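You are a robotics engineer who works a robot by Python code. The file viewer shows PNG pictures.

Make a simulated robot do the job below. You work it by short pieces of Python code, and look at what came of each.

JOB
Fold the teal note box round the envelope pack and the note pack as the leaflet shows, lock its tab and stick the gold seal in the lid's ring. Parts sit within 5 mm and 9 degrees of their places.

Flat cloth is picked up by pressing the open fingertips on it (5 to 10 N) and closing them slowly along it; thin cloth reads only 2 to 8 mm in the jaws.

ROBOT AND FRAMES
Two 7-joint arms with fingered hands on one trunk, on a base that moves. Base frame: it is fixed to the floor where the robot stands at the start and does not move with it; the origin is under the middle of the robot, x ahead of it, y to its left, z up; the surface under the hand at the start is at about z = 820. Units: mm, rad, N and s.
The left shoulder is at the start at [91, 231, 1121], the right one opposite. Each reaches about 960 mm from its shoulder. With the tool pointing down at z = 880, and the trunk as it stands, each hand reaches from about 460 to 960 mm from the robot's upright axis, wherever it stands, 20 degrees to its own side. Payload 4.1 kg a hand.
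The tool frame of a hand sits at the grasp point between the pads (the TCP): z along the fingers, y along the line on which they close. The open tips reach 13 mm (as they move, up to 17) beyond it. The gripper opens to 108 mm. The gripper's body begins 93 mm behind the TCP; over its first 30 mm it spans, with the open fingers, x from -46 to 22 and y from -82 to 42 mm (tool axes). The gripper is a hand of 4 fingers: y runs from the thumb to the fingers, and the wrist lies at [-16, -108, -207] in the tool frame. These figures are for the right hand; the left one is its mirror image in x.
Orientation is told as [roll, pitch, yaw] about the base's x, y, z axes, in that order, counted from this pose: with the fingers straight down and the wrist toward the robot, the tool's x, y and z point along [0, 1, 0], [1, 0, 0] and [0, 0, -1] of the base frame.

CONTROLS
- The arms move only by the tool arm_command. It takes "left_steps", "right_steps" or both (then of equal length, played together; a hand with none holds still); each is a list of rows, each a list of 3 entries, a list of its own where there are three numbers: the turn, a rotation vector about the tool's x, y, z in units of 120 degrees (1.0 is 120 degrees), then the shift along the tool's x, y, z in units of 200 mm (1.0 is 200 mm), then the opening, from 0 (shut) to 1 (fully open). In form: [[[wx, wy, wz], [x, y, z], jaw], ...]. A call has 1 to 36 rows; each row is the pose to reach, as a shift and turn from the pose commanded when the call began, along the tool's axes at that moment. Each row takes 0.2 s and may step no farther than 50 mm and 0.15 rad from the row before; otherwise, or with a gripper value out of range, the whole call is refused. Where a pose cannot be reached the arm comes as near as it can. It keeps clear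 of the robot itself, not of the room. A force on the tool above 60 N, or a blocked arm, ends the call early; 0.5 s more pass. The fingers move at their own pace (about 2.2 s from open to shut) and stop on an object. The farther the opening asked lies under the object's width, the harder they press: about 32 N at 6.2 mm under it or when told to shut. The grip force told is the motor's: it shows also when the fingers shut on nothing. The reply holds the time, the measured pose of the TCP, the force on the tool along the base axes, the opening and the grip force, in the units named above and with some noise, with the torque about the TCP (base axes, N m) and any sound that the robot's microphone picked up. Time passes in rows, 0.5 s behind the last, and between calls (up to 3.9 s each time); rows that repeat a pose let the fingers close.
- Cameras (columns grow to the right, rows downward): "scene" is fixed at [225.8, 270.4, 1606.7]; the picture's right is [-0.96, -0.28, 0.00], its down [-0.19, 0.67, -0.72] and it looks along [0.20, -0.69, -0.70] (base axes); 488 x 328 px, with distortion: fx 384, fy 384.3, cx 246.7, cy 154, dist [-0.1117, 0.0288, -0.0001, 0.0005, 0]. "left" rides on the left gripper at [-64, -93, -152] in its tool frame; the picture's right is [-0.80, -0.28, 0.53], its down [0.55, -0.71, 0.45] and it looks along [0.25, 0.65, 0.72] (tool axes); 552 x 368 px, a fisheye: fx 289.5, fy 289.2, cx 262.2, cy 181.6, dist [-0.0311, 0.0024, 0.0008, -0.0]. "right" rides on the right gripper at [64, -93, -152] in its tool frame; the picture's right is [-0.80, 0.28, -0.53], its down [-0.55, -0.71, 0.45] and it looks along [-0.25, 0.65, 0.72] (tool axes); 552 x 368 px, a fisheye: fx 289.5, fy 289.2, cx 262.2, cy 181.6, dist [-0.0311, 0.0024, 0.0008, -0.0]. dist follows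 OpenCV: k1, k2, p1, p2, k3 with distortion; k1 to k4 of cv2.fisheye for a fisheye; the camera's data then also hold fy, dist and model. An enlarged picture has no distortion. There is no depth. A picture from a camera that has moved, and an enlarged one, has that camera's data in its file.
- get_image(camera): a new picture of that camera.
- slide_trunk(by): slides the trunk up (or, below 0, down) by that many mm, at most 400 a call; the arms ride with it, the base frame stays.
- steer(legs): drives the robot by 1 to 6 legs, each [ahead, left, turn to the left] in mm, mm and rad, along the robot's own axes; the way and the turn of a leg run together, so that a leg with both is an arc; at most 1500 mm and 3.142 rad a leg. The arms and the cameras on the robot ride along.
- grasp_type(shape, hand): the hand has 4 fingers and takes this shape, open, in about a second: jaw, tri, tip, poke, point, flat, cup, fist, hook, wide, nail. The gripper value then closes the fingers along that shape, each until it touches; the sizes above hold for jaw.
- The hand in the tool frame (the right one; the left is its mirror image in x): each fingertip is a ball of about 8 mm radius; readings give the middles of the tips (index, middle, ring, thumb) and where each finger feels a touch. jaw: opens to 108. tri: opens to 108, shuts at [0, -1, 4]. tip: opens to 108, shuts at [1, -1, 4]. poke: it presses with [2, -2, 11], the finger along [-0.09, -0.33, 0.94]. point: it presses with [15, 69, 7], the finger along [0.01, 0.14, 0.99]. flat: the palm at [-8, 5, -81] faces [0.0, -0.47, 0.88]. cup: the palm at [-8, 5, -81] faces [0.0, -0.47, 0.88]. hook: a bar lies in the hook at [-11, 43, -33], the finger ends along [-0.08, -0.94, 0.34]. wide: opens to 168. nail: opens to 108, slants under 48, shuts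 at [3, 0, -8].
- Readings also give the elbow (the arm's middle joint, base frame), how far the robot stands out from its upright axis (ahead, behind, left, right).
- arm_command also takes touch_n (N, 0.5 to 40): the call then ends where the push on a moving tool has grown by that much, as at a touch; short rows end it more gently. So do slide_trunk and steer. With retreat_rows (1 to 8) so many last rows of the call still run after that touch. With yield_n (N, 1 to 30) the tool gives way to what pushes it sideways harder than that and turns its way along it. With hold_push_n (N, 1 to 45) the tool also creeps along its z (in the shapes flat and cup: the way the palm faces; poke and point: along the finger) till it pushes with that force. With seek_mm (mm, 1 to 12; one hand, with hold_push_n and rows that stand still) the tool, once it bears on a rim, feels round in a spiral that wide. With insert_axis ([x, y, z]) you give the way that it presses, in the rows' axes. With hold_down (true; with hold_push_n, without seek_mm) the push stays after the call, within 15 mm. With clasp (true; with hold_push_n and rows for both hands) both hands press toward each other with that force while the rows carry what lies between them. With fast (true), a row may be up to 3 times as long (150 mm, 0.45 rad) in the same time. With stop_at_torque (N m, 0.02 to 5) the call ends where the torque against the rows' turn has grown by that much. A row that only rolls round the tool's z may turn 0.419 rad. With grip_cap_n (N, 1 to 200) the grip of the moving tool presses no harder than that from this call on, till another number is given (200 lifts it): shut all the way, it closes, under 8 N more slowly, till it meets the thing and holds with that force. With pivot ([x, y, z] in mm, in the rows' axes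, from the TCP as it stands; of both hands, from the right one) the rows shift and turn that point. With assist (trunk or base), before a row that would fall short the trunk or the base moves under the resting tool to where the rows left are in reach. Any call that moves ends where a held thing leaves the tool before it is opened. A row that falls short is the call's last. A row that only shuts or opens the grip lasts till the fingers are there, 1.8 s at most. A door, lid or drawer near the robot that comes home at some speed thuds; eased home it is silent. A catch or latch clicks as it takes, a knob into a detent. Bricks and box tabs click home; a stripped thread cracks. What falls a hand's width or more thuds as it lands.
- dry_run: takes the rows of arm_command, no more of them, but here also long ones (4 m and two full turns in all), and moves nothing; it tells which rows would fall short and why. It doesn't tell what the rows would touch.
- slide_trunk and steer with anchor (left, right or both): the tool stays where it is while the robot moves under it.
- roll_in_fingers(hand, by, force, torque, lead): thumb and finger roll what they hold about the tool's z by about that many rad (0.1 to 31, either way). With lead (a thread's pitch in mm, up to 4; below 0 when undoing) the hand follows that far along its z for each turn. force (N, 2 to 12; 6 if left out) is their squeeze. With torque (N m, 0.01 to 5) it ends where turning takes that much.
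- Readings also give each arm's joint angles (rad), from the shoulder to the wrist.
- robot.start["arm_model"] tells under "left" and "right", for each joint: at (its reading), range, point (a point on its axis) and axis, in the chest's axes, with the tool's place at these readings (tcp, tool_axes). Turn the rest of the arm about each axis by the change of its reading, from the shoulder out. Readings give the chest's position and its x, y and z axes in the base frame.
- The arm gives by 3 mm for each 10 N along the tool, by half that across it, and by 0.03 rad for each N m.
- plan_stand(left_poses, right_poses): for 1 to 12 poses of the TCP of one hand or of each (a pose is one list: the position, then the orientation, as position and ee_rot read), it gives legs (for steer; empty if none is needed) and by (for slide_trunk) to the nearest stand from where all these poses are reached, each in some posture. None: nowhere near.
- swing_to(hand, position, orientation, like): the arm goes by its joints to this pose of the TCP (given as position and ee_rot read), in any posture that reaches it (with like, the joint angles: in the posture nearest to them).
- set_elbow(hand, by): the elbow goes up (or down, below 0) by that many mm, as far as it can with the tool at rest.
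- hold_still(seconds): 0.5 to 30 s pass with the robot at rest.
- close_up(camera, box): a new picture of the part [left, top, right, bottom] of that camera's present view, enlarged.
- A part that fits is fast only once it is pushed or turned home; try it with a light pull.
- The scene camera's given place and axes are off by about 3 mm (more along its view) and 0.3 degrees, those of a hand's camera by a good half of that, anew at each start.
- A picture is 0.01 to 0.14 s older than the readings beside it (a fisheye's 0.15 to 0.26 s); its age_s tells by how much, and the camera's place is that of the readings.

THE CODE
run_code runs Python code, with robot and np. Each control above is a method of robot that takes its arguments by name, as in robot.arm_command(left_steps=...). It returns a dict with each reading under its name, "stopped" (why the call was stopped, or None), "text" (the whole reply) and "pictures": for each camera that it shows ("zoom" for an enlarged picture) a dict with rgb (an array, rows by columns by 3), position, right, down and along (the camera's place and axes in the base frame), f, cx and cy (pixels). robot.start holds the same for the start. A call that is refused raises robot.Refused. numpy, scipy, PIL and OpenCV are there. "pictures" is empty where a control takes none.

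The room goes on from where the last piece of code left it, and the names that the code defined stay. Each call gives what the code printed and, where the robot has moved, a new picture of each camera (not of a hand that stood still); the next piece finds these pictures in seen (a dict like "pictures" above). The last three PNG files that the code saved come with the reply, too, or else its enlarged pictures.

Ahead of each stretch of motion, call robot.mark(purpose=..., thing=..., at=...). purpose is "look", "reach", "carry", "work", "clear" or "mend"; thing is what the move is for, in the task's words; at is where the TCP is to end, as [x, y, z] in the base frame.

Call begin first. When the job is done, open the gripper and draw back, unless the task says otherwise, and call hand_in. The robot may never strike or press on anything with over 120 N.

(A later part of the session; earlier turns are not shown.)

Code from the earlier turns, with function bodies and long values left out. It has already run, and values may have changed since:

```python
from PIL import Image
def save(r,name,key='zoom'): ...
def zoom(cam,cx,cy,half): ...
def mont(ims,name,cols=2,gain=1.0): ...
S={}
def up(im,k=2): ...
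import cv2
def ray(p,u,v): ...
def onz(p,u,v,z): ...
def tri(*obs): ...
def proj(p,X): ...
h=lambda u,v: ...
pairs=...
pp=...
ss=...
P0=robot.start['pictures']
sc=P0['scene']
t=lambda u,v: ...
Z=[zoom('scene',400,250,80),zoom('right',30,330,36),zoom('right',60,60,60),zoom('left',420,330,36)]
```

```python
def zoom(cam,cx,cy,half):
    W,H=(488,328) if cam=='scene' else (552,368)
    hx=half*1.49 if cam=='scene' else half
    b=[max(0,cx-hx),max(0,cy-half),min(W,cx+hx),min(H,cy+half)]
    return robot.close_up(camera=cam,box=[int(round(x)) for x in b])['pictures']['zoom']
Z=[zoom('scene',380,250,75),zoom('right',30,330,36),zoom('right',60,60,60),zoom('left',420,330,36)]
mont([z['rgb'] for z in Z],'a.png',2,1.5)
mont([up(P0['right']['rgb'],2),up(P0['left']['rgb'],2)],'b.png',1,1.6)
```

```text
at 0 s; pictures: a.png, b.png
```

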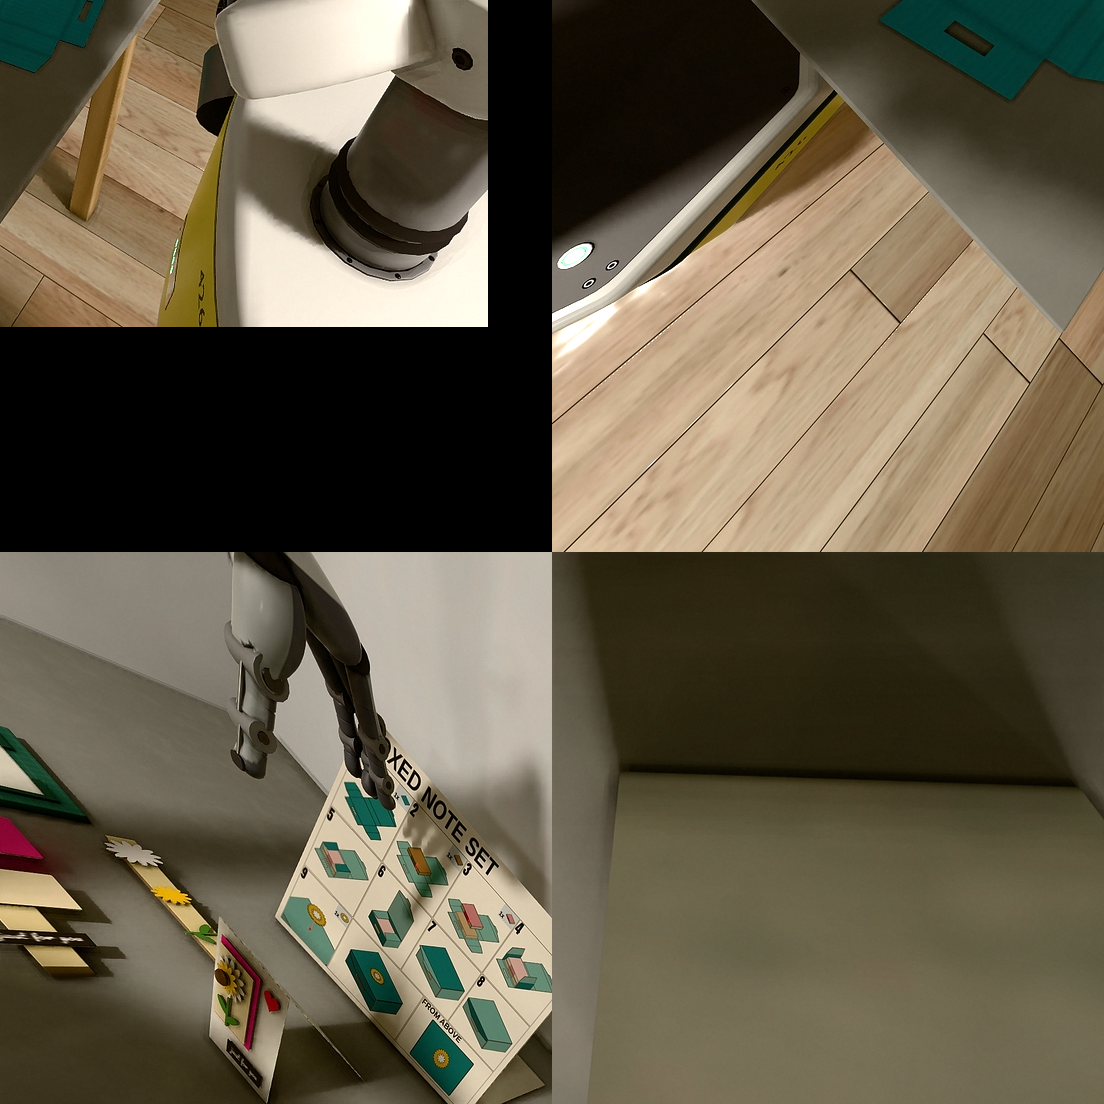

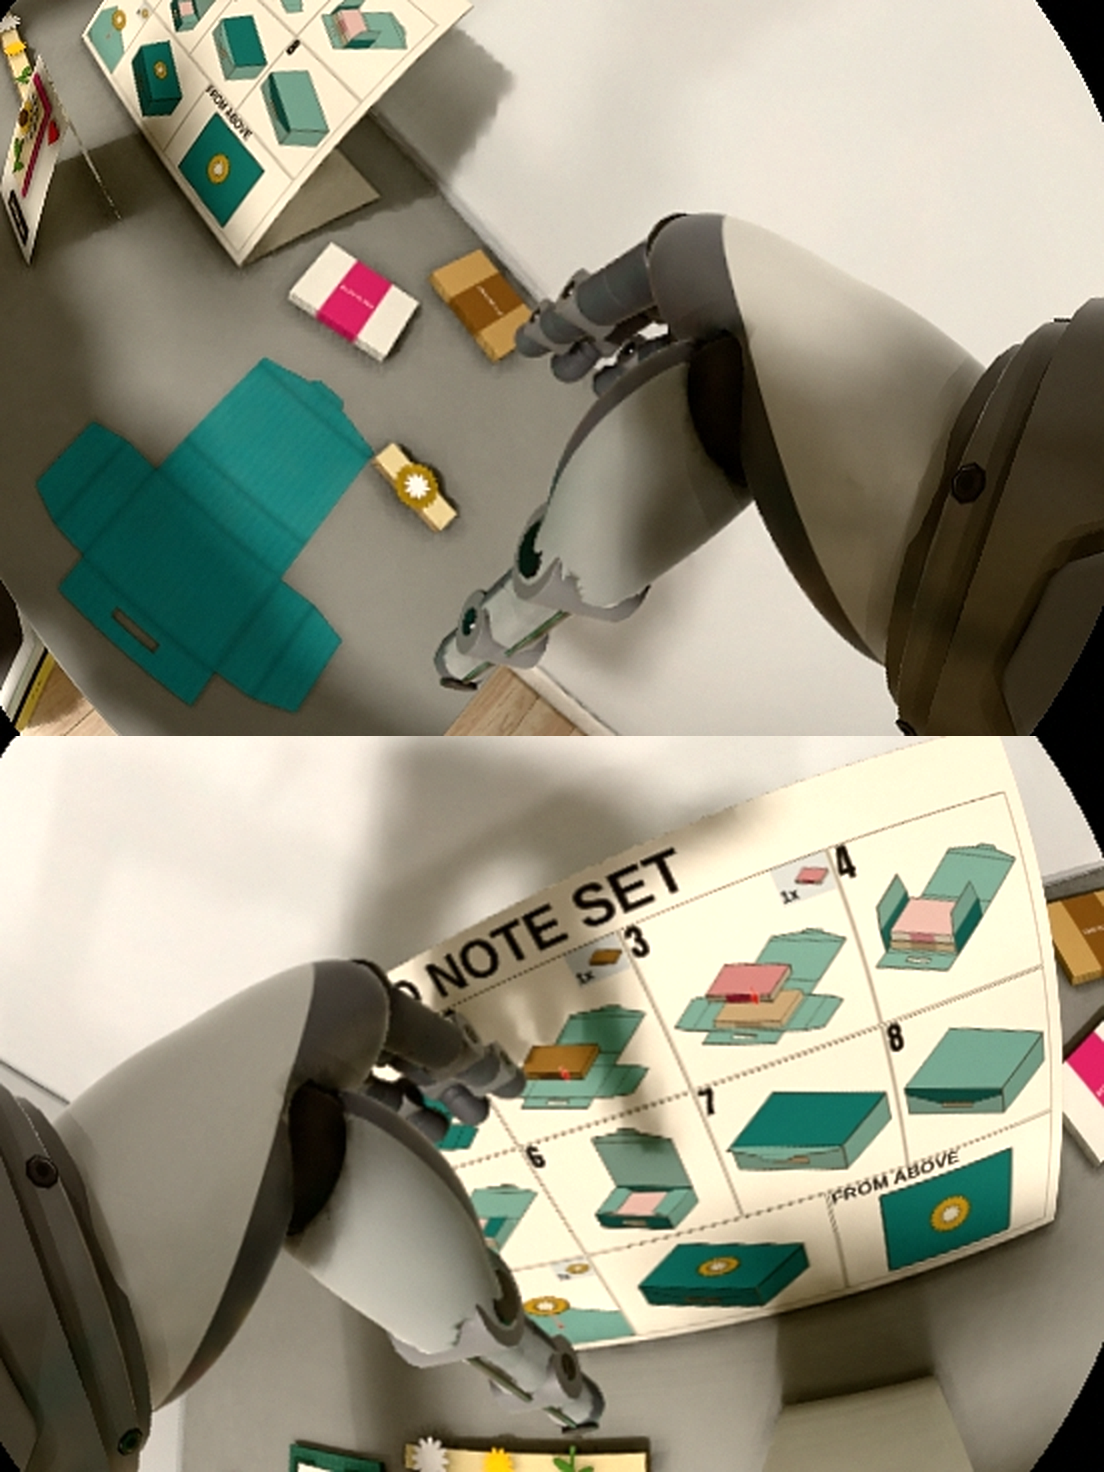

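```python
Z=[zoom('right',231,333,22),zoom('right',285,175,32),zoom('left',290,338,22),zoom('left',240,180,32)]
mont([z['rgb'] for z in Z],'a.png',2,2.2)
Z=[robot.close_up(camera='right',box=b)['pictures']['zoom'] for b in ([35,0,95,40],[0,0,90,40])]+[zoom('scene',262,60,14),zoom('scene',308,62,14)]
mont([z['rgb'] for z in Z],'b.png',2,1.6)
```

```text
at 0 s; pictures: a.png, b.png
```

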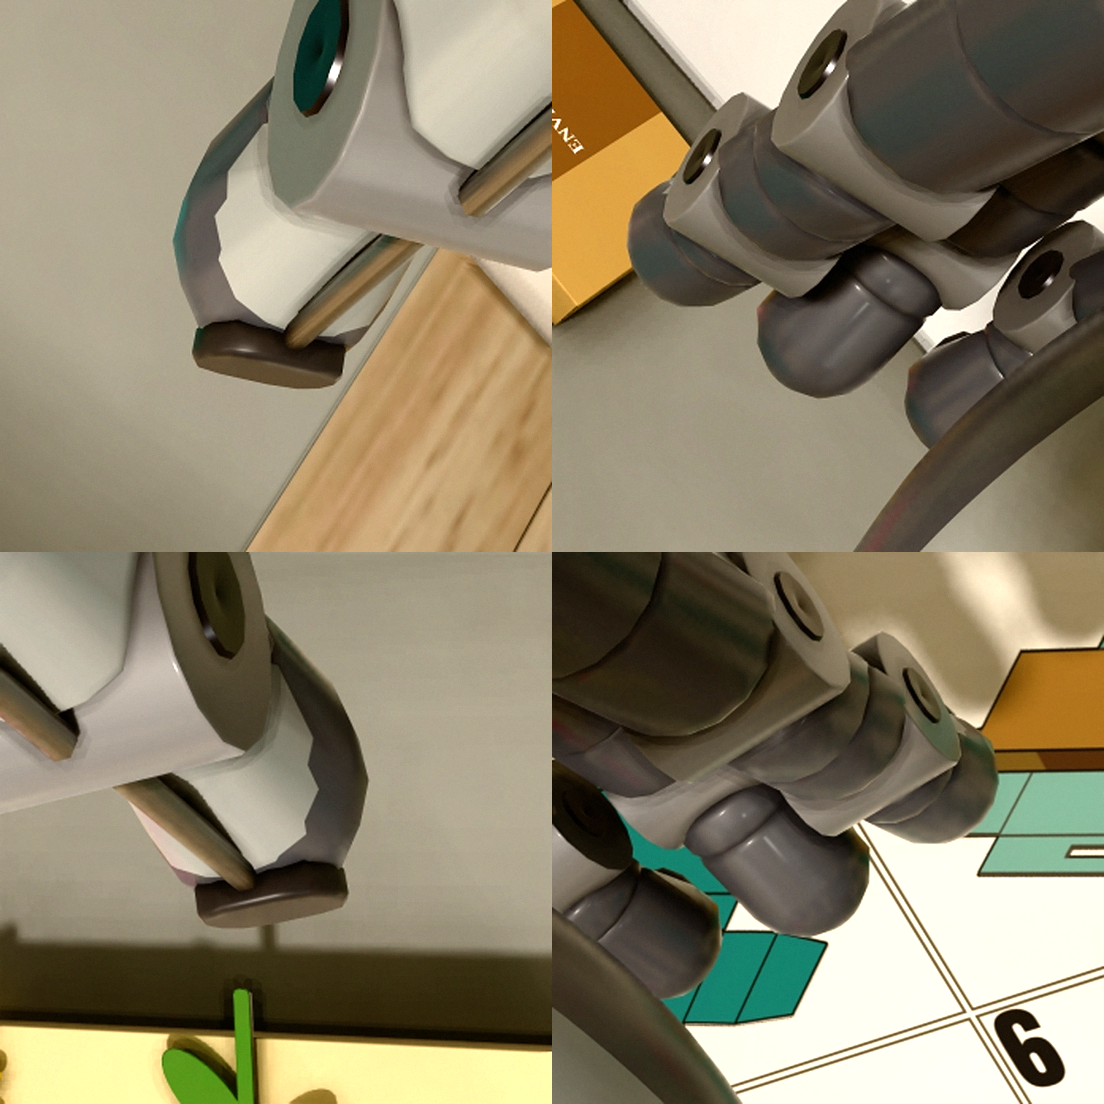

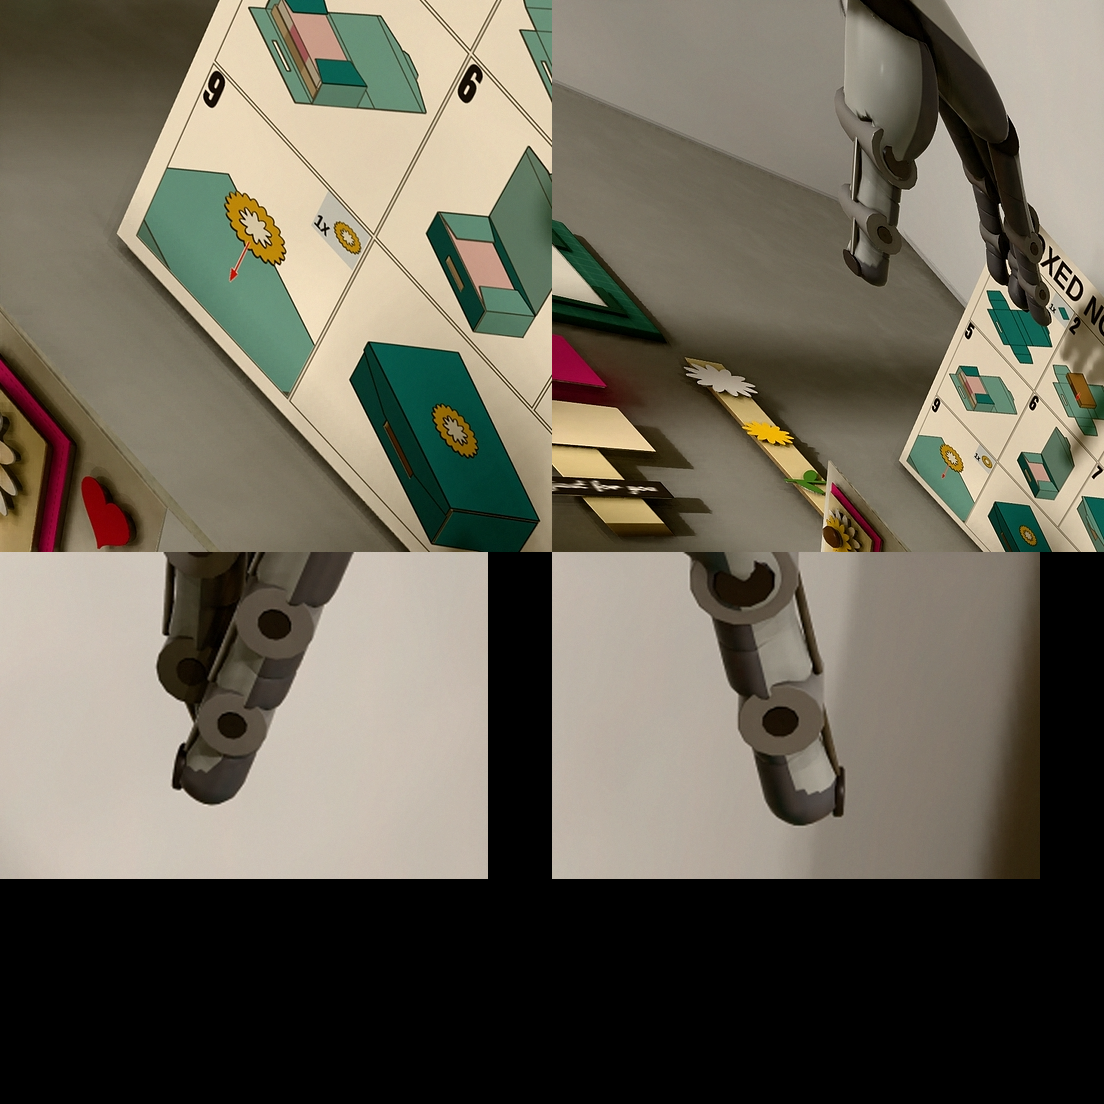

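```python
from scipy.optimize import least_squares
from scipy.spatial.transform import Rotation as Rot
for n,uv in {'n1':(123,155),'n2':(317,287),'n3':(244,394),'n4':(30,256),'e1':(345,225),'e2':(483,399),'e4':(443,179)}.items():
    print(n,onz(S['rp'],*uv,832.5))
for n,uv in {'n2':(297,977),'n3':(483,1012),'n4':(378,1208),'e1':(183,963),'e2':(389,820),'e3':(252,744)}.items():
    print('sc',n,onz(S['sp'],*h(uv[0],uv[1]-654),832.5))
A=zoom('right',275,345,22);B=zoom('right',240,115,30);C=zoom('scene',320,110,24);D=zoom('scene',195,92,20)
mont([A['rgb'],B['rgb'],C['rgb'],D['rgb']],'a.png',2,1.4)
```

```text
n1 [ 642.1 -408.1  832.5]
n2 [ 642.3 -512.7  832.5]
n3 [ 567.4 -510.9  832.5]
n4 [ 567.5 -407.8  832.5]
e1 [ 687.  -508.   832.5]
e2 [ 643.1 -610.6  832.5]
e4 [ 759.1 -538.7  832.5]
sc n2 [ 642.1 -512.4  832.5]
sc n3 [ 568.4 -513.4  832.5]
sc n4 [ 568.8 -408.3  832.5]
sc e1 [ 686.4 -507.9  832.5]
sc e2 [ 643.  -609.3  832.5]
sc e3 [ 714.6 -639.9  832.5]
at 0 s; pictures: a.png
```

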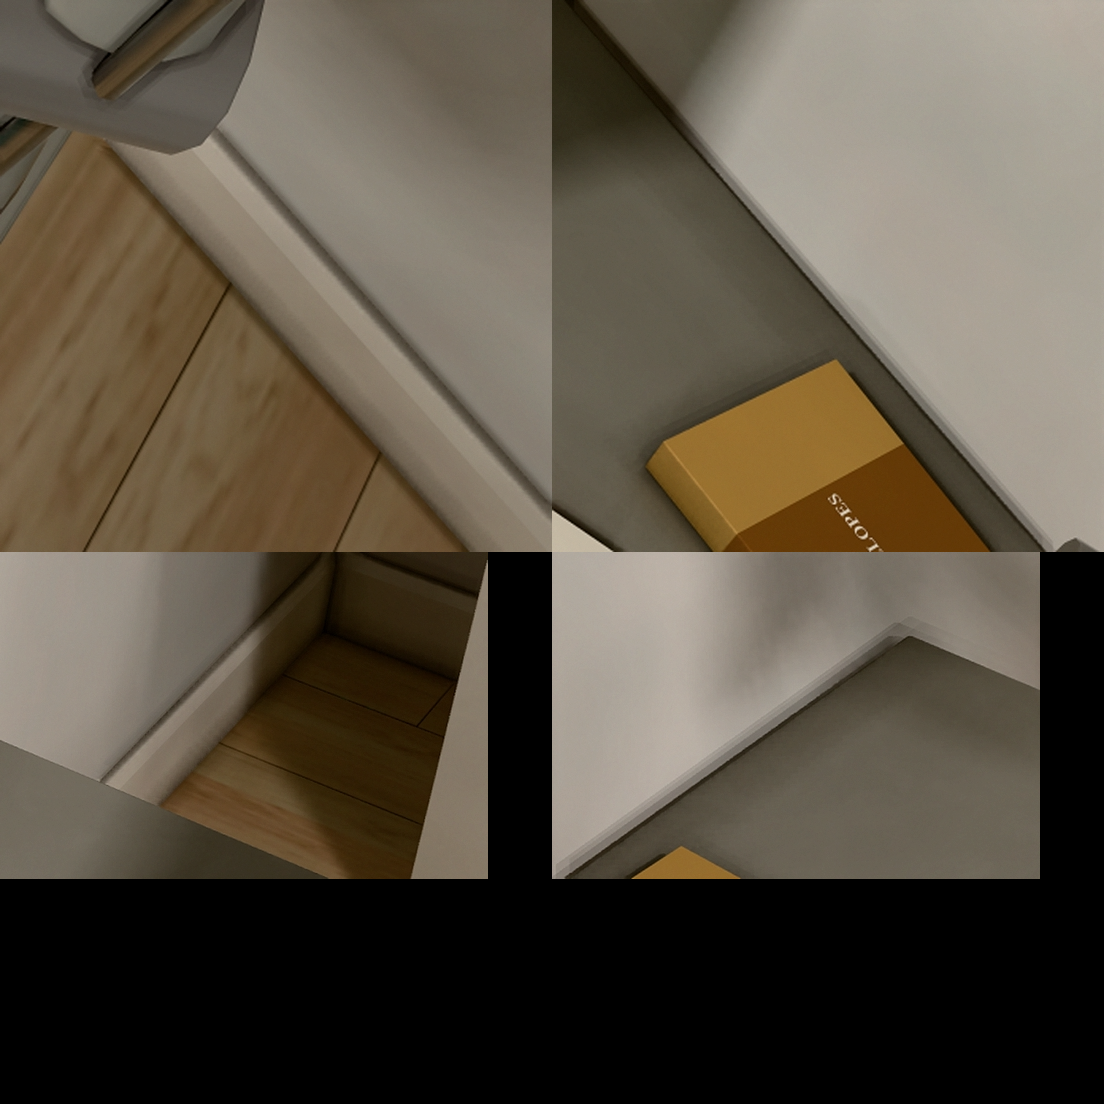

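```python
a1=onz(B,580-552,22,820);a2=onz(B,1030-552,535,820);a3=onz(D,908-552,637-552,820)
tdir=(a1-a3)/np.linalg.norm(a1-a3); nT=np.array([tdir[1],-tdir[0],0]);print(np.degrees(np.arctan2(nT[1],nT[0])),a1@nT,a2@nT,a3@nT)
for p,uv in((A,(108,150)),(A,(460,548)),(C,(160,805-552)),(C,(325,632-552))): print('foot',onz(p,*uv,0)@nT)
for z in (80,100,120):
    print(z,[round(onz(p,*uv,z)@nT) for p,uv in((A,(216,133)),(A,(548,508)),(C,(102,780-552)),(C,(330,556-552)))])
print('env back',np.array([759.1,-538.7,0])@nT,np.array([714.6,-639.9,0])@nT)

R0=np.array([[0,1,0],[1,0,0],[0,0,-1.]])
def Rof(rpy): return Rot.from_euler('xyz',rpy).as_matrix()@R0
def rpyof(R): return Rot.from_matrix(R@R0.T).as_euler('xyz')
def Rz(d): return Rot.from_euler('z',d,degrees=True).as_matrix()
def Rtool(yaw,pitch=0,roll=0):
    # yaw about base z; pitch>0 raises the finger side (+y); roll about tool y
    return Rz(yaw)@R0@Rot.from_euler('x',-pitch,degrees=True).as_matrix()@Rot.from_euler('y',roll,degrees=True).as_matrix()
print(Rtool(0,20)[:,1],Rtool(0,20)[:,2])
AM=robot.start['arm_model']
def fk(hand,q):
    m=AM[hand];R=np.eye(3);t=np.zeros(3);pts=[]
    for i in range(7):
        p=np.array(m['point'][i]);a=np.array(m['axis'][i]);a=a/np.linalg.norm(a)
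        pts.append(R@p+t)
        Ri=Rot.from_rotvec(a*(q[i]-m['at'][i])).as_matrix()
        t=t+R@(p-Ri@p);R=R@Ri
    return R@np.array(m['tcp'])+t,R@np.array(m['tool_axes']).T,np.array(pts)
def ik(hand,P,R,q0,cp,cR):
    m=AM[hand];lo,hi=np.array(m['range']).T
    Pc=cR.T@(np.array(P)-cp);Rc=cR.T@R
    def f(q):
        p,r,_=fk(hand,q)
        return np.r_[(p-Pc),Rot.from_matrix(Rc.T@r).as_rotvec()*200,(q-q0)*0.5]
    s=least_squares(f,np.clip(q0,lo+.021,hi-.021),bounds=(lo+.02,hi-.02))
    e=f(s.x);pts=fk(hand,s.x)[2]@cR.T+cp
    return s.x,np.linalg.norm(e[:3]),np.linalg.norm(e[3:6])/200,pts
st=robot.start
print(np.array(st['chest axes']).T@fk('right',st['right_joint angles'])[0]+st['chest position'])
```

```text
-19.658761512276747 922.9317165286825 925.044617656656 922.9317165286824
foot 919.9274372724332
foot 920.8815210460222
foot 924.4695888622423
foot 922.6647727530101
80 [943, 944, 947, 939]
100 [934, 935, 936, 929]
120 [925, 926, 925, 918]
env back 896.0824151790381 888.2216461251273
[0.9 0.  0.3] [ 0.3  0.  -0.9]
[ 358.8 -551.8 1108.9]
at 0 s; pictures: none, as the robot has not moved
```

```python
from scipy.spatial.transform import Slerp
from scipy.interpolate import PchipInterpolator
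last=dict(robot.start)
cmd={hn:[np.array(st[hn+'_position'],float),Rof([0,0,0]),108.] for hn in('left','right')}
OPEN={'left':108.,'right':108.}
def meas(hn,r=None):
    r=r or last; return np.array(r[hn+'_position'],float),Rof(r[hn+'_ee_rot'])
def tips(hn,r=None):
    r=r or last;P,R=meas(hn,r); return np.array(r[hn+'_fingertips'])@R.T+P
def rep(r,hands=('left','right')):
    print('t',r['time_s'],'stopped',r['stopped'])
    for hn in hands:
        if hn+'_position' in r:
            print(hn,r[hn+'_position'],'rot',np.degrees(r[hn+'_ee_rot']),'F',r[hn+'_ft_force'],'T',r[hn+'_torque'],'open',r[hn+'_opening'],'grip',r[hn+'_grip_force'])
            print('   tips',r[hn+'_fingertips'],'cmd-meas',cmd[hn][0]-meas(hn,r)[0])
    known=('time_s','_position','_ee_rot','_ft_force','_torque','_opening','_grip_force','_shape','_fingertips','_joint angles','_elbow','trunk travel','robot x','stands out','chest ')
    for l in r['text'].split('\n'):
        if not any(k in l.split(':')[0] for k in known): print('  >',l)
def upd(r):
    last.update(r); return r
def sample(hn,wps,v=40.,w=0.12,n=None,ease=True):
    # wps: list of (P,R or None,opening or None); smooth path from the commanded pose
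    Ps=[cmd[hn][0]];Rs=[cmd[hn][1]];Os=[cmd[hn][2]]
    for p in wps:
        Ps.append(np.array(p[0],float) if p[0] is not None else Ps[-1]);Rs.append(p[1] if len(p)>1 and p[1] is not None else Rs[-1]);Os.append(p[2] if len(p)>2 and p[2] is not None else Os[-1])
    s=[0]
    for i in range(1,len(Ps)):
        vv=wps[i-1][3] if len(wps[i-1])>3 else v
        s.append(s[-1]+max(np.linalg.norm(Ps[i]-Ps[i-1])/vv,Rot.from_matrix(Rs[i-1].T@Rs[i]).magnitude()/w,0.3))
    s=np.array(s);fp=PchipInterpolator(s,np.array(Ps)) if ease else (lambda x:np.array([np.interp(x,s,c) for c in np.array(Ps).T]))
    sl=Slerp(s,Rot.from_matrix(np.array(Rs)))
    N=n or int(np.ceil(s[-1]*(1.12 if ease else 1)))
    while True:
        x=np.arange(1,N+1)/N
        if ease: x=x-0.1*np.sin(2*np.pi*x)/(2*np.pi)*2
        out=[(fp(min(a*s[-1],s[-1])),sl(min(a*s[-1],s[-1])).as_matrix(),float(np.interp(a*s[-1],s,Os))) for a in x]
        al=[tuple(cmd[hn])]+out
        if all(np.linalg.norm(b[0]-a[0])<49 and Rot.from_matrix(a[1].T@b[1]).magnitude()<0.148 for a,b in zip(al,al[1:])) or n: return out
        N+=1
def rows(hn,path):
    P,R,_=cmd[hn]
    return [[list(map(float,Rot.from_matrix(R.T@r).as_rotvec()/np.radians(120))),list(map(float,R.T@(p-P)/200)),float(np.clip(o/OPEN[hn],0,1))] for p,r,o in path]
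def play(paths,dry=False,quiet=False,**kw):
    N=max(len(p) for p in paths.values())
    paths={hn:list(p)+[p[-1]]*(N-len(p)) for hn,p in paths.items()}
    if dry:
        r=robot.dry_run(**{hn+'_steps':rows(hn,p[:36]) for hn,p in paths.items()});print(r['text']);return r
    for i in range(0,N,36):
        r=upd(robot.arm_command(**{hn+'_steps':rows(hn,p[i:i+36]) for hn,p in paths.items()},**kw))
        for hn,p in paths.items():
            e=p[i:i+36][-1]
            if r['stopped'] or 'hold_push_n' in kw:
                cmd[hn]=[meas(hn)[0],e[1] if Rot.from_matrix(e[1].T@meas(hn)[1]).magnitude()<0.015 else meas(hn)[1],e[2]]
            else: cmd[hn]=[e[0].copy(),e[1].copy(),e[2]]
        if r['stopped']: break
    if not quiet: rep(r,tuple(paths))
    return r
def go(hn,wps,v=40.,w=0.12,ease=True,hold=0,**kw):
    p=sample(hn,wps,v,w,ease=ease); return play({hn:p+[p[-1]]*hold},**kw)
def shape(hn,s):
    r=upd(robot.grasp_type(shape=s,hand=hn)); OPEN[hn]=168. if s=='wide' else 108.; cmd[hn][2]=OPEN[hn]; return r
def mark(purpose,thing,at): robot.mark(purpose=purpose,thing=thing,at=[float(x) for x in at])
ENV=np.array([700.9,-574.3,820]);ENVyaw=-23.1
NOTE=np.array([605.0,-460.2,820]);NOTEyaw=-0.1
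Re=Rtool(ENVyaw)
tgt=ENV+[0,0,62]-Re[:,1]*4
wp=[(tgt+[-45,15,60],Re,90),(tgt,Re,90)]
go('right',wp+[(tgt+[0,0,-48],)],dry=True)
mark('reach','envelope pack',tgt)
rep(shape('right','tri'),('right',))
r=go('right',wp)
```

```text
right hand would fall short: row 12, 13 (row 12: joint 1, 2 at its end (1 is at the shoulder); short by 19.0 mm and 0.0 rad; another posture of the arm reaches the last pose; with assist the robot looks for a place from which the rows are in reach)
right fingertips at the last pose, as now bent (base frame): [[757.0, -586.0, 831.0], [750.0, -604.0, 831.0], [743.0, -621.0, 835.0], [638.0, -553.0, 833.0]]
t 0.9 stopped None
right [361.1, -556.1, 1105.5] rot [0.1 0.1 0. ] F [-0.3, -0.1, -0.1] T [0.01, 0.0, 0.03] open 105.0 grip 0.1
   tips [[9.9, 61.7, 3.4], [-9.7, 61.2, 3.8], [-27.7, -8.5, -56.5], [-7.1, -60.6, 2.3]] cmd-meas [0.1 0.5 0.2]
t 4.5 stopped None
right [696.3, -569.2, 883.4] rot [  0.1  -0.1 -23. ] F [0.3, -0.6, 0.0] T [-0.01, 0.0, -0.01] open 89.3 grip 0.2
   tips [[9.7, 52.1, 3.7], [-8.9, 53.4, 4.0], [-26.7, -8.3, -59.9], [-5.3, -53.1, 3.1]] cmd-meas [ 0.9 -3.5 -1.4]
  > right joints allow a turn about the tool's z of: [0.0, 0.0]
at 4 s; pictures: scene, right
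```

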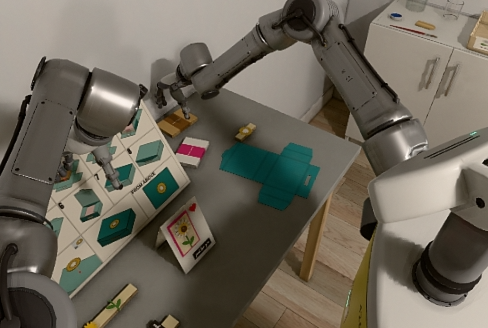

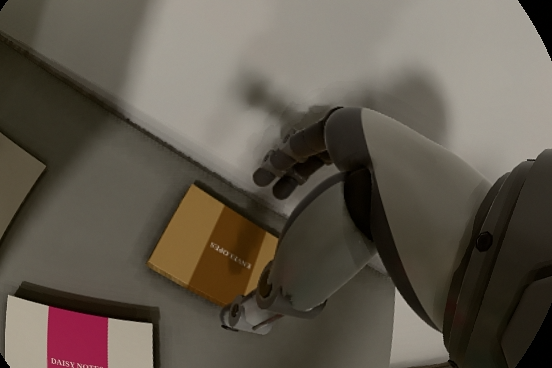

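```python
print(r['text'])
def chest(): return np.array(last['chest position'],float),np.array(last['chest axes'],float).T
cp,cR=chest()
q=np.array(last['right_joint angles'])
rng=np.random.default_rng(0)
def sols(hn,P,R,cp,cR,n=25):
    lo,hi=np.array(AM[hn]['range']).T;out=[]
    for i in range(n):
        s=ik(hn,P,R,lo+(hi-lo)*(0.15+0.7*rng.random(7)),cp,cR)
        if s[1]<1 and s[2]<0.01: out.append((np.min(np.minimum(s[0]-lo,hi-s[0])),s[0],s[3][3]))
    return sorted(out,key=lambda a:-a[0])
np.set_printoptions(precision=2)
for a in sols('right',ENV+[0,0,13],Re,cp,cR)[:10]: print(a)
print(ik('right',ENV+[0,0,13],Re,q,cp,cR)[:3])
print(ik('right',ENV+[0,0,13],Re,q,cp-[0,0,50],cR)[:3])
go('right',[(ENV+[0,0,13],)],dry=True)
```

```text
time_s: 4.5
left_position: [645.3, -120.5, 1071.5]
left_ee_rot: [0.003, 0.003, -0.001]
left_ft_force: [0.9, -0.1, -0.4]
left_torque: [0.03, 0.01, 0.0]
left_opening: 107.4
left_grip_force: 0.1
left_shape: jaw
left_fingertips: [[-9.5, 60.7, 3.9], [9.3, 61.5, 3.9], [27.6, 61.2, 0.2], [6.5, -60.7, 2.0]]
left_joint angles: [1.915, 0.457, -1.271, 1.265, -1.833, 1.492, -1.92]
left_elbow: [448.5, 217.1, 1261.4]
right_position: [696.3, -569.2, 883.4]
right_ee_rot: [0.001, -0.002, -0.402]
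right_ft_force: [0.3, -0.6, 0.0]
right_torque: [-0.01, 0.0, -0.01]
right_opening: 89.3
right_grip_force: 0.2
right_shape: tri
right_fingertips: [[9.7, 52.1, 3.7], [-8.9, 53.4, 4.0], [-26.7, -8.3, -59.9], [-5.3, -53.1, 3.1]]
right_joint angles: [-1.133, 2.562, 0.452, 1.497, 1.504, -0.325, 1.22]
right_elbow: [292.1, -484.6, 1266.8]
right joints allow a turn about the tool's z of: [0.0, 0.0]
trunk travel left (down, up): [-600.0, 340.0]
robot x, y, heading: [1.0, -0.6, -0.007]
stands out: [770.0, 289.0, 308.0, 627.0]
chest position: [5.2, -2.9, 1092.5]
chest axes: [[1.0, 0.0001, -0.0045], [0.0, 1.0, 0.0021], [0.0045, -0.0021, 1.0]]
(np.float64(0.9569635337903593), array([ 0.89,  1.38, -1.08,  1.56,  1.  , -0.91,  1.02]), array([ 256.78, -582.17, 1085.64]))
(np.float64(0.9550161939672843), array([ 0.72,  1.29, -0.76,  1.54,  0.93, -1.05,  0.91]), array([ 253.59, -578.4 , 1038.33]))
(np.float64(0.5916893490760864), array([ 1.57,  0.24,  1.97,  1.18, -1.11, -1.01, -0.89]), array([ 477.49, -242.11, 1103.37]))
(np.float64(0.5899976899428292), array([ 0.56,  0.86, -0.08,  1.47,  0.57, -1.42,  0.51]), array([ 282.61, -507.82,  908.04]))
(np.float64(0.558492819761), array([ 1.06,  0.19,  1.07,  1.28, -0.46, -1.45, -0.45]), array([ 432.63, -273.83,  932.21]))
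(np.float64(0.5581014767869815), array([ 1.27,  0.16,  1.43,  1.23, -0.72, -1.3 , -0.65]), array([ 459.63, -244.76,  994.42]))
(np.float64(0.46677826389068233), array([ 0.63,  0.6 ,  0.23,  1.42,  0.29, -1.54,  0.23]), array([ 323.38, -434.98,  869.09]))
(np.float64(0.4557102834204587), array([ 0.65,  0.56,  0.28,  1.41,  0.24, -1.55,  0.19]), array([ 330.93, -422.39,  866.55]))
(np.float64(0.4435366772012117), array([ 0.79,  0.36,  0.6 ,  1.35, -0.06, -1.56, -0.1 ]), array([ 376.91, -350.15,  873.12]))
(np.float64(0.4396111720018252), array([ 0.77,  0.39,  0.55,  1.36, -0.01, -1.57, -0.05]), array([ 369.92, -360.67,  869.82]))
(array([-1.13,  2.55,  0.28,  1.56,  0.86, -0.17,  1.87]), np.float64(37.45441713673424), np.float64(0.04548368386174051))
(array([-1.13,  2.55,  0.43,  1.51,  1.42, -0.29,  1.3 ]), np.float64(9.593140217349427), np.float64(0.02687515573012705))
right hand would fall short: row 1, 2 (row 1: joint 1, 2 at its end (1 is at the shoulder); short by 24.0 mm and 0.0 rad; another posture of the arm reaches the last pose; with assist the robot looks for a place from which the rows are in reach)
right fingertips at the last pose, as now bent (base frame): [[752.0, -584.0, 830.0], [746.0, -601.0, 830.0], [683.0, -594.0, 894.0], [650.0, -557.0, 831.0]]
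at 4 s; pictures: scene
```

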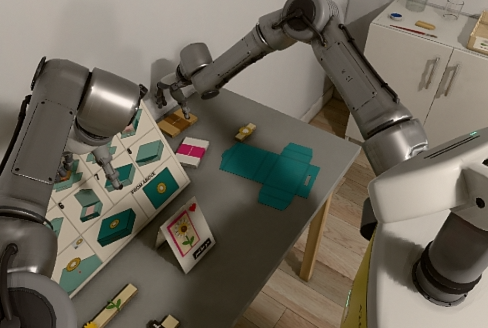

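```python
def overlay(p,polys,name=None,k=1,gain=1.5,pts=None):
    im=np.clip(up(p['rgb'],k).astype(float)*gain,0,255).astype(np.uint8).copy() if k>1 else np.clip(p['rgb'].astype(float)*gain,0,255).astype(np.uint8).copy()
    for poly in polys:
        poly=np.array(poly,float);L=np.concatenate([np.linspace(a,b,8) for a,b in zip(poly,poly[1:])])
        uv=(proj(p,L)+.5)*k-.5
        cv2.polylines(im,[np.round(uv*16).astype(np.int32)],False,(255,0,0),1,cv2.LINE_AA,4)
    if pts is not None:
        for uv in (proj(p,pts)+.5)*k-.5: cv2.circle(im,tuple(int(x) for x in np.round(uv*16)),40,(0,255,0),1,cv2.LINE_AA,4)
    if name: Image.fromarray(im).save(name)
    return im
def rect(c,yaw,du,dv,z):
    return [np.array([c[0],c[1],z])+Rz(yaw)@np.array([a*du/2,b*dv/2,0]) for a,b in((1,1),(1,-1),(-1,-1),(-1,1),(1,1))]
def zoomat(cam,X,mm):
    p=robot.get_image(camera=cam)['pictures'][cam]
    uv=proj(p,X)[0];d=np.linalg.norm(np.array(X)-p['position'])
    return zoom(cam,uv[0],uv[1],max(8,p['f']*mm/d))
z1=zoomat('right',ENV+[0,0,12],75); z2=zoomat('scene',ENV+[0,0,40],110)
mont([overlay(z1,[rect(ENV,ENVyaw,78.3,111,832.5)],k=2,pts=tips('right')),overlay(z2,[rect(ENV,ENVyaw,78.3,111,832.5)],k=2,pts=tips('right'))],'a.png',1)
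for dz in (60,80,100): print(dz,ik('right',ENV+[0,0,11],Re,q,cp-[0,0,dz],cR)[:3],ik('right',NOTE+[0,0,11],Rtool(0),q,cp-[0,0,dz],cR)[:3])
```

```text
60 (array([-1.13,  2.55,  0.46,  1.49,  1.5 , -0.33,  1.21]), np.float64(6.416455380077532), np.float64(0.019428124966599337)) (array([-0.99,  2.28,  0.52,  1.96,  1.08, -0.39,  1.19]), np.float64(0.0010848732730575675), np.float64(1.2081567491540073e-05))
80 (array([-1.13,  2.54,  0.53,  1.44,  1.66, -0.41,  1.04]), np.float64(0.0008379467051048257), np.float64(1.0485048801358947e-05)) (array([-0.89,  2.28,  0.47,  1.97,  1.18, -0.41,  1.12]), np.float64(0.0010072321704506836), np.float64(8.223403024902882e-06))
100 (array([-1.1 ,  2.52,  0.56,  1.44,  1.69, -0.46,  0.98]), np.float64(0.000945853920388483), np.float64(1.2007652768584548e-05)) (array([-0.81,  2.28,  0.44,  1.98,  1.29, -0.44,  1.03]), np.float64(0.0010413932723790926), np.float64(4.5721982763192155e-06))
at 4 s; pictures: none, as the robot has not moved
```

View /workdir/runs/start0/a.png

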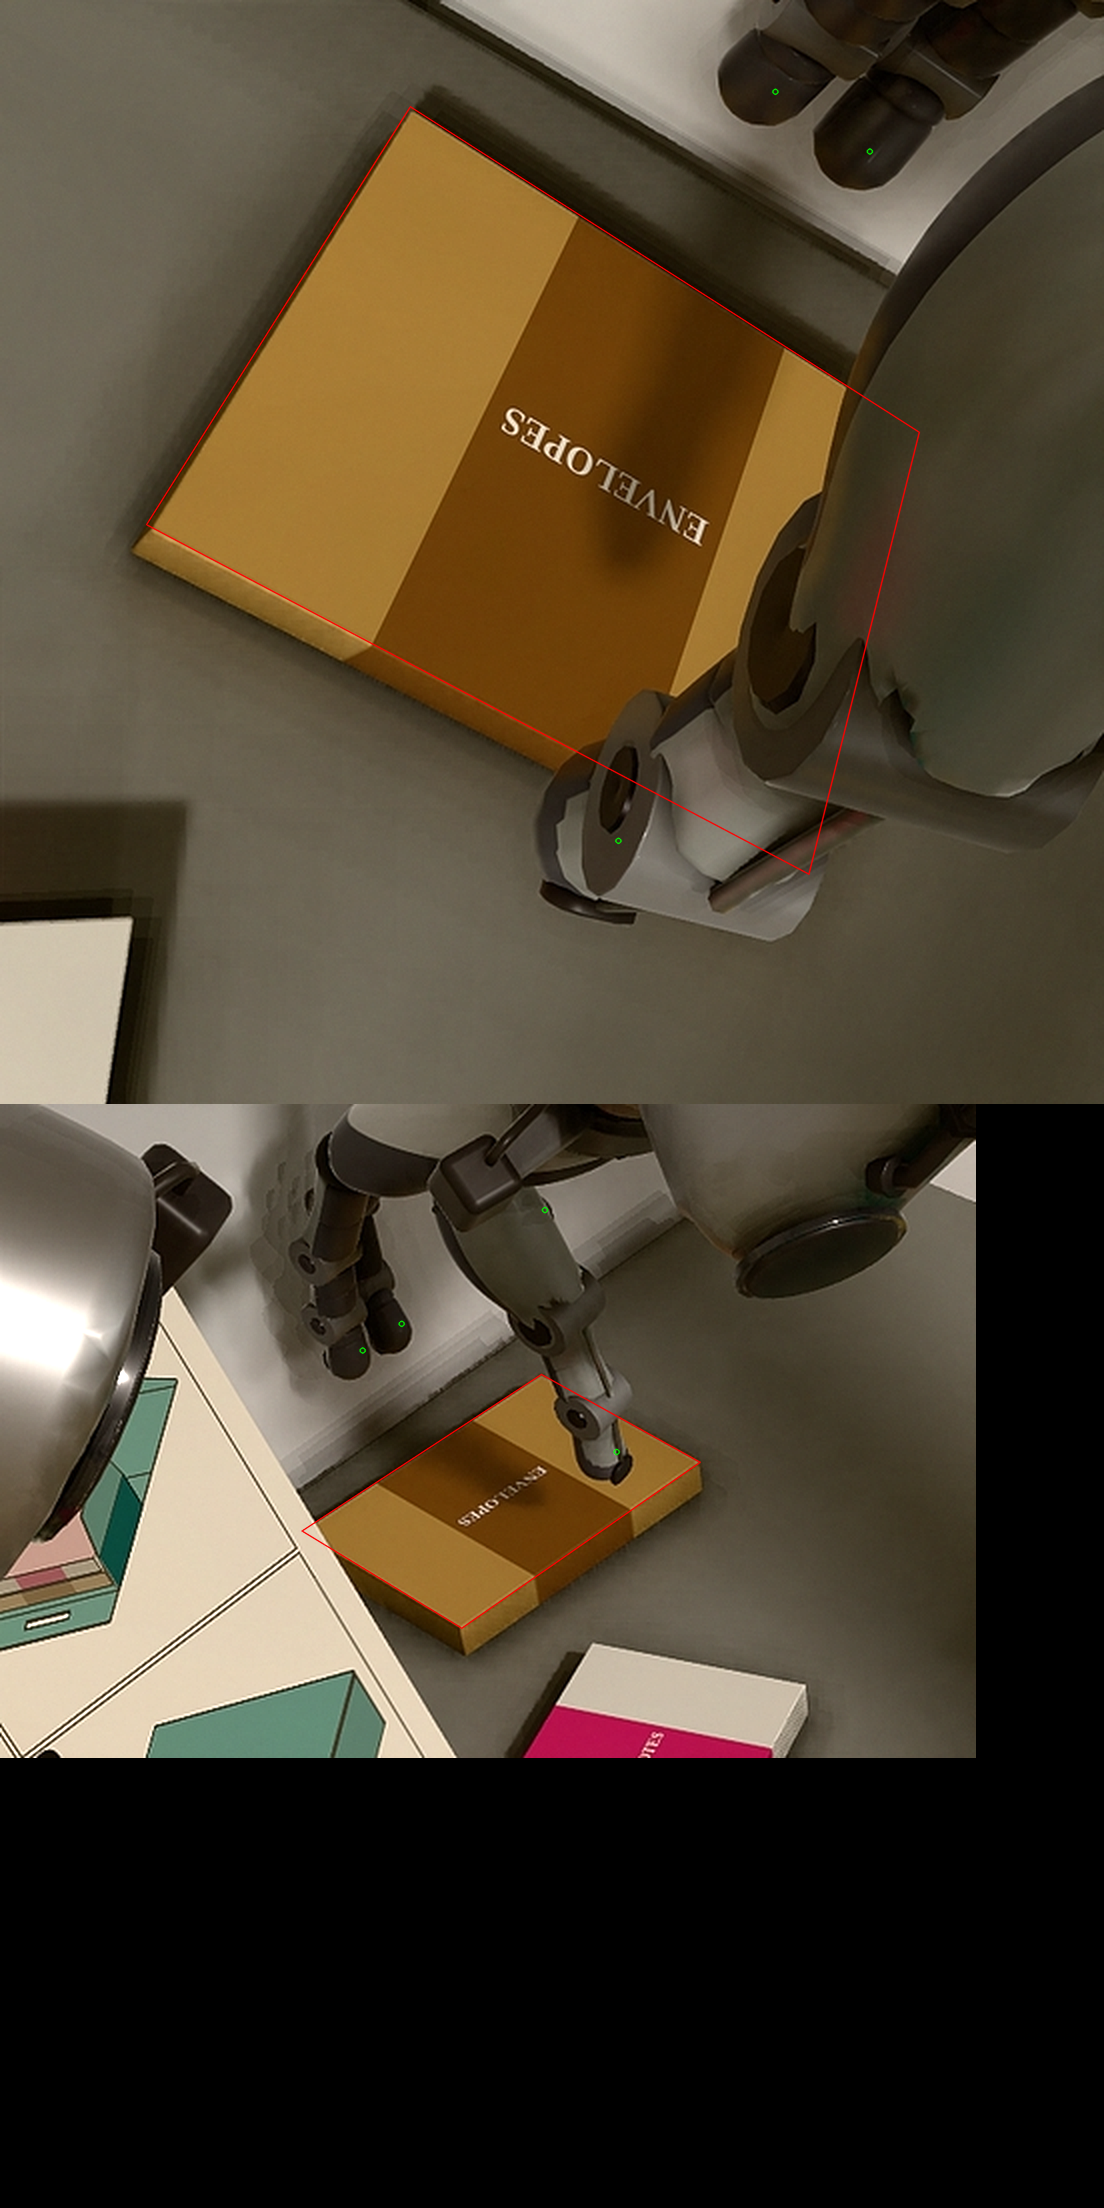

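```python
G=ENV+[0,0,13.5]-Re[:,1]*2.0
mark('reach','envelope pack',G)
r=upd(robot.slide_trunk(by=-105,anchor='both'));rep(r);print(r['right_joint angles'],r['left_joint angles'],r['chest position'])
for hn in cmd: cmd[hn][0]=meas(hn)[0]
wp=[(G+[0,0,25],Re,90),(G+[0,0,3],Re,90,10)]
d=go('right',wp,v=15,dry=True)
if 'short' not in d['text']:
    r=go('right',wp,v=15,touch_n=4)
    print(tips('right'))
z1=zoomat('right',ENV+[0,0,12],75); z2=zoomat('scene',ENV+[0,0,20],70)
mont([overlay(z1,[rect(ENV,ENVyaw,78.3,111,832.5)],pts=tips('right')),overlay(z2,[rect(ENV,ENVyaw,78.3,111,832.5)],pts=tips('right'))],'a.png',2)
```

```text
t 6.7 stopped None
left [645.0, -120.0, 1072.8] rot [ 0.17  0.17 -0.06] F [-0.1, 0.1, 0.1] T [-0.01, -0.03, -0.05] open 107.4 grip 0.1
   tips [[-9.5, 60.7, 3.9], [9.3, 61.5, 3.9], [27.6, 61.2, 0.2], [6.5, -60.7, 2.0]] cmd-meas [ 0.7 -0.6 -1.2]
right [696.6, -569.3, 883.8] rot [  0.06  -0.11 -23.03] F [0.6, -0.2, 0.0] T [-0.02, -0.04, -0.04] open 89.3 grip 0.1
   tips [[9.7, 52.1, 3.7], [-8.9, 53.4, 4.0], [-26.7, -8.3, -59.9], [-5.3, -53.1, 3.1]] cmd-meas [ 0.62 -3.43 -1.8 ]
[-0.969, 2.482, 0.572, 1.463, 1.758, -0.585, 0.892] [2.044, 0.452, -1.211, 1.079, -1.749, 1.58, -2.082] [4.3, -1.0, 990.1]
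every row is in reach
right fingertips at the last pose, as now bent (base frame): [[749.0, -585.0, 833.0], [743.0, -602.0, 833.0], [680.0, -595.0, 897.0], [647.0, -558.0, 834.0]]
t 8.3 stopped stopped in row 3 (right hand): the force on the tool changed by as much as was asked; the commanded pose now lies on the row's line, as far along as the tool got
right [698.0, -572.8, 867.0] rot [  0.06  -0.11 -23.15] F [-4.1, 1.5, -1.2] T [0.0, -0.13, -0.02] open 87.7 grip 0.0
   tips [[9.7, 52.1, 3.7], [-9.3, 49.7, 4.8], [-26.7, -8.3, -59.9], [-5.3, -53.1, 3.1]] cmd-meas [0. 0. 0.]
  > right_touch: [-, [-9.1, 73.3, -42.5], -, -]
  > right joints allow a turn about the tool's z of: [0.524, -0.349]
  > stopped in row 3 (right hand): the force on the tool changed by as much as was asked; the commanded pose now lies on the row's line, as far along as the tool got
[[ 749.73 -584.36  863.41]
 [ 740.05 -600.89  862.29]
 [ 679.74 -594.1   926.86]
 [ 647.1  -556.8   863.79]]
at 8 s; pictures: scene, right, a.png
```

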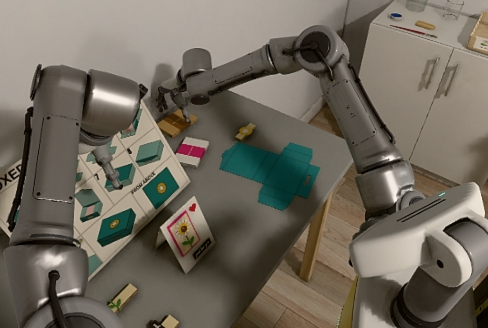

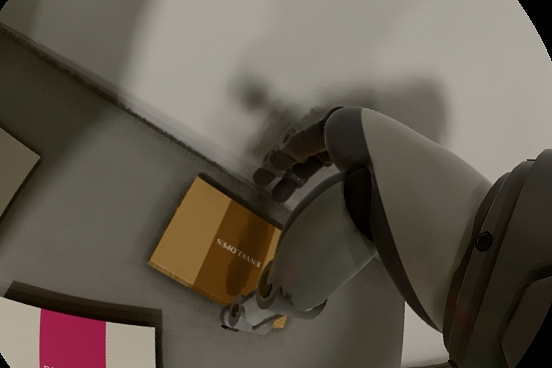

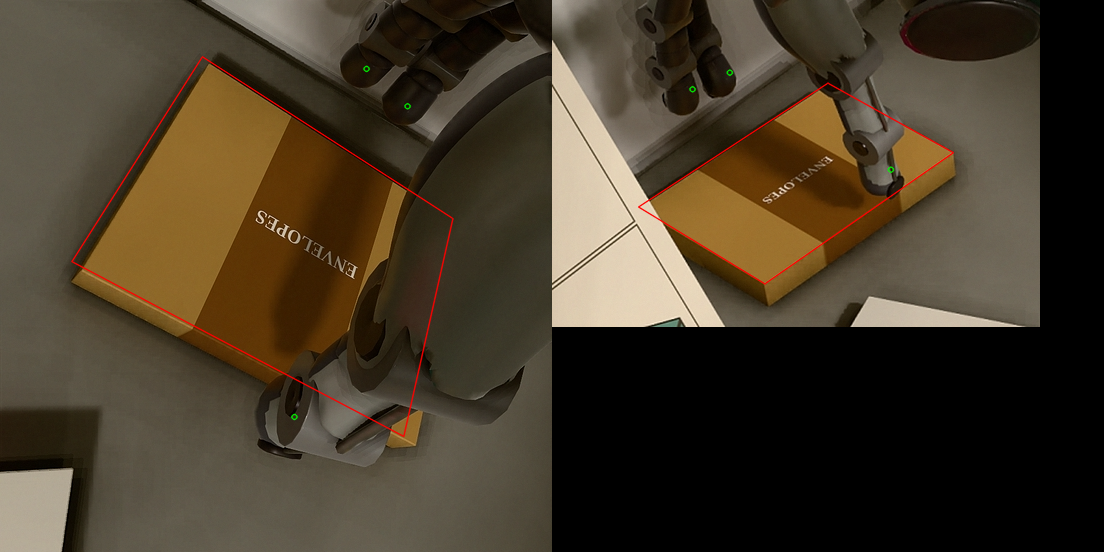

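```python
G=ENV+[0,0,13.5]-Re[:,1]*7.0
mark('reach','envelope pack',G)
cmd['right'][1]=Re
r=go('right',[(G+[0,0,30],Re,90,6)],ease=False)
wp=[(G+[0,0,-2],Re,90,5)]
r=go('right',wp,ease=False,touch_n=3)
print(tips('right'))
z1=zoomat('right',ENV+[0,0,12],75); z2=zoomat('scene',ENV+[0,0,20],70)
mont([overlay(z1,[rect(ENV,ENVyaw,78.3,111,832.5)],pts=tips('right')),overlay(z2,[rect(ENV,ENVyaw,78.3,111,832.5)],pts=tips('right'))],'a.png',2)
```

```text
t 9.6 stopped None
right [694.2, -571.3, 863.8] rot [  0.17  -0.06 -22.98] F [0.0, 0.7, 0.0] T [0.0, 0.0, -0.01] open 89.6 grip 0.0
   tips [[9.7, 52.1, 3.7], [-9.3, 53.2, 2.9], [-26.7, -8.3, -59.9], [-5.3, -53.1, 3.1]] cmd-meas [ 0.26 -0.25 -0.3 ]
  > right joints allow a turn about the tool's z of: [0.698, -0.349]
t 11.4 stopped None
right [695.0, -571.0, 833.5] rot [  0.17  -0.06 -22.98] F [-0.1, 0.0, 1.5] T [-0.06, -0.07, -0.03] open 89.3 grip 0.0
   tips [[9.7, 52.1, 3.7], [-10.3, 53.2, 4.0], [-26.7, -8.3, -59.9], [-5.3, -53.1, 3.1]] cmd-meas [-0.54 -0.55 -2.  ]
  > right_touch: [-, [-13.3, 54.6, 13.5], -, -]
  > right joints allow a turn about the tool's z of: [0.524, -0.175]
[[ 746.76 -582.4   829.88]
 [ 739.97 -601.24  829.52]
 [ 676.81 -592.48  893.31]
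 [ 644.05 -555.15  830.33]]
at 11 s; pictures: scene, right, a.png
```

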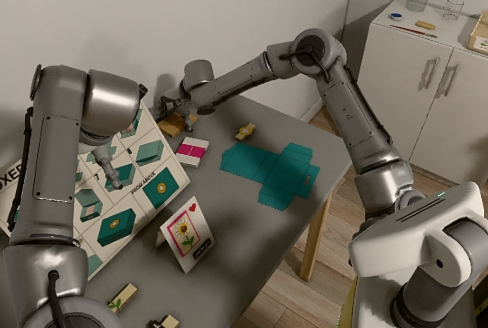

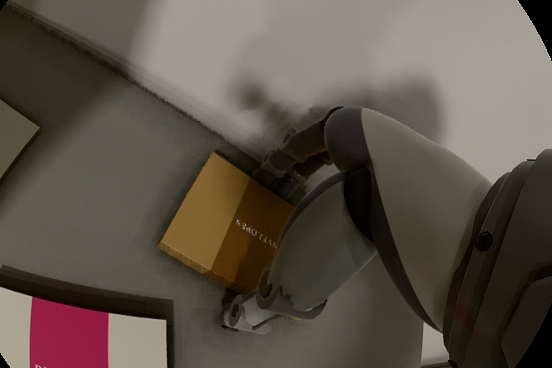

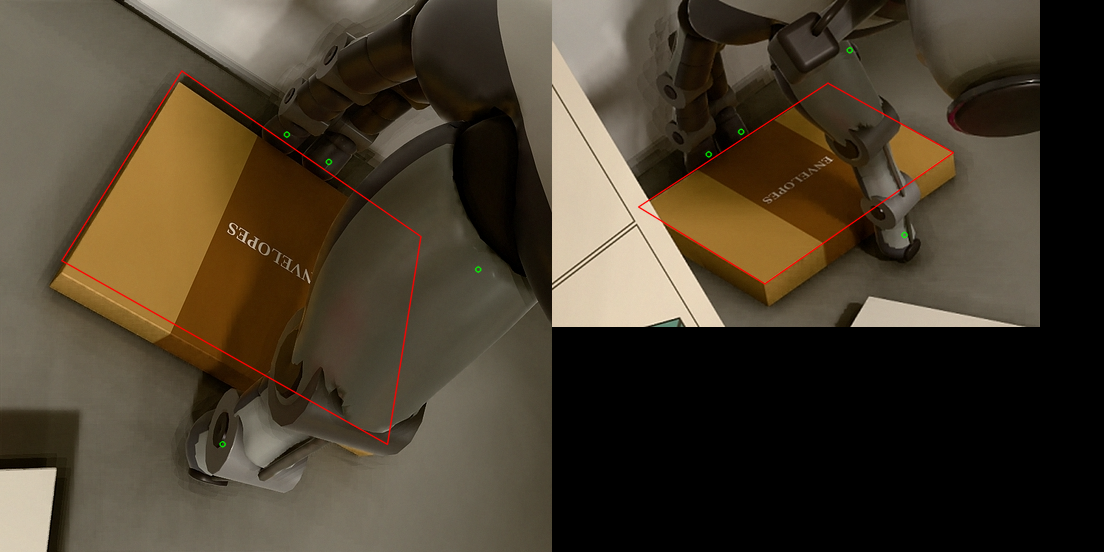

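```python
Pg=cmd['right'][0].copy();Pg[2]=834.0
mark('reach','envelope pack',Pg)
r=play({'right':[(Pg,Re,80),(Pg,Re,60),(Pg,Re,60),(Pg,Re,60)]},grip_cap_n=10)
z1=zoomat('right',ENV+[0,0,12],75); z2=zoomat('scene',ENV+[0,0,20],70)
mont([overlay(z1,[rect(ENV,ENVyaw,78.3,111,832.5)],pts=tips('right')),overlay(z2,[rect(ENV,ENVyaw,78.3,111,832.5)],pts=tips('right'))],'a.png',2)
```

```text
t 12.8 stopped None
right [696.2, -572.4, 835.5] rot [  0.17  -0.06 -22.98] F [0.8, 1.1, -0.2] T [0.03, 0.0, 0.03] open 72.3 grip 9.8
   tips [[9.5, 44.2, 4.6], [-8.4, 45.6, 4.0], [-27.6, -8.3, -66.1], [-5.3, -44.4, 2.8]] cmd-meas [-1.74  0.85 -1.5 ]
  > left_mean force: [0.19, -0.12, 0.04]
  > right_mean force: [0.16, -0.11, -0.26]
  > right_touch: [[9.8, 38.6, 4.0], [-9.4, 38.5, 4.0], -, [-4.8, -38.3, 3.1]]
  > right joints allow a turn about the tool's z of: [0.524, -0.175]
at 13 s; pictures: scene, right, a.png
```

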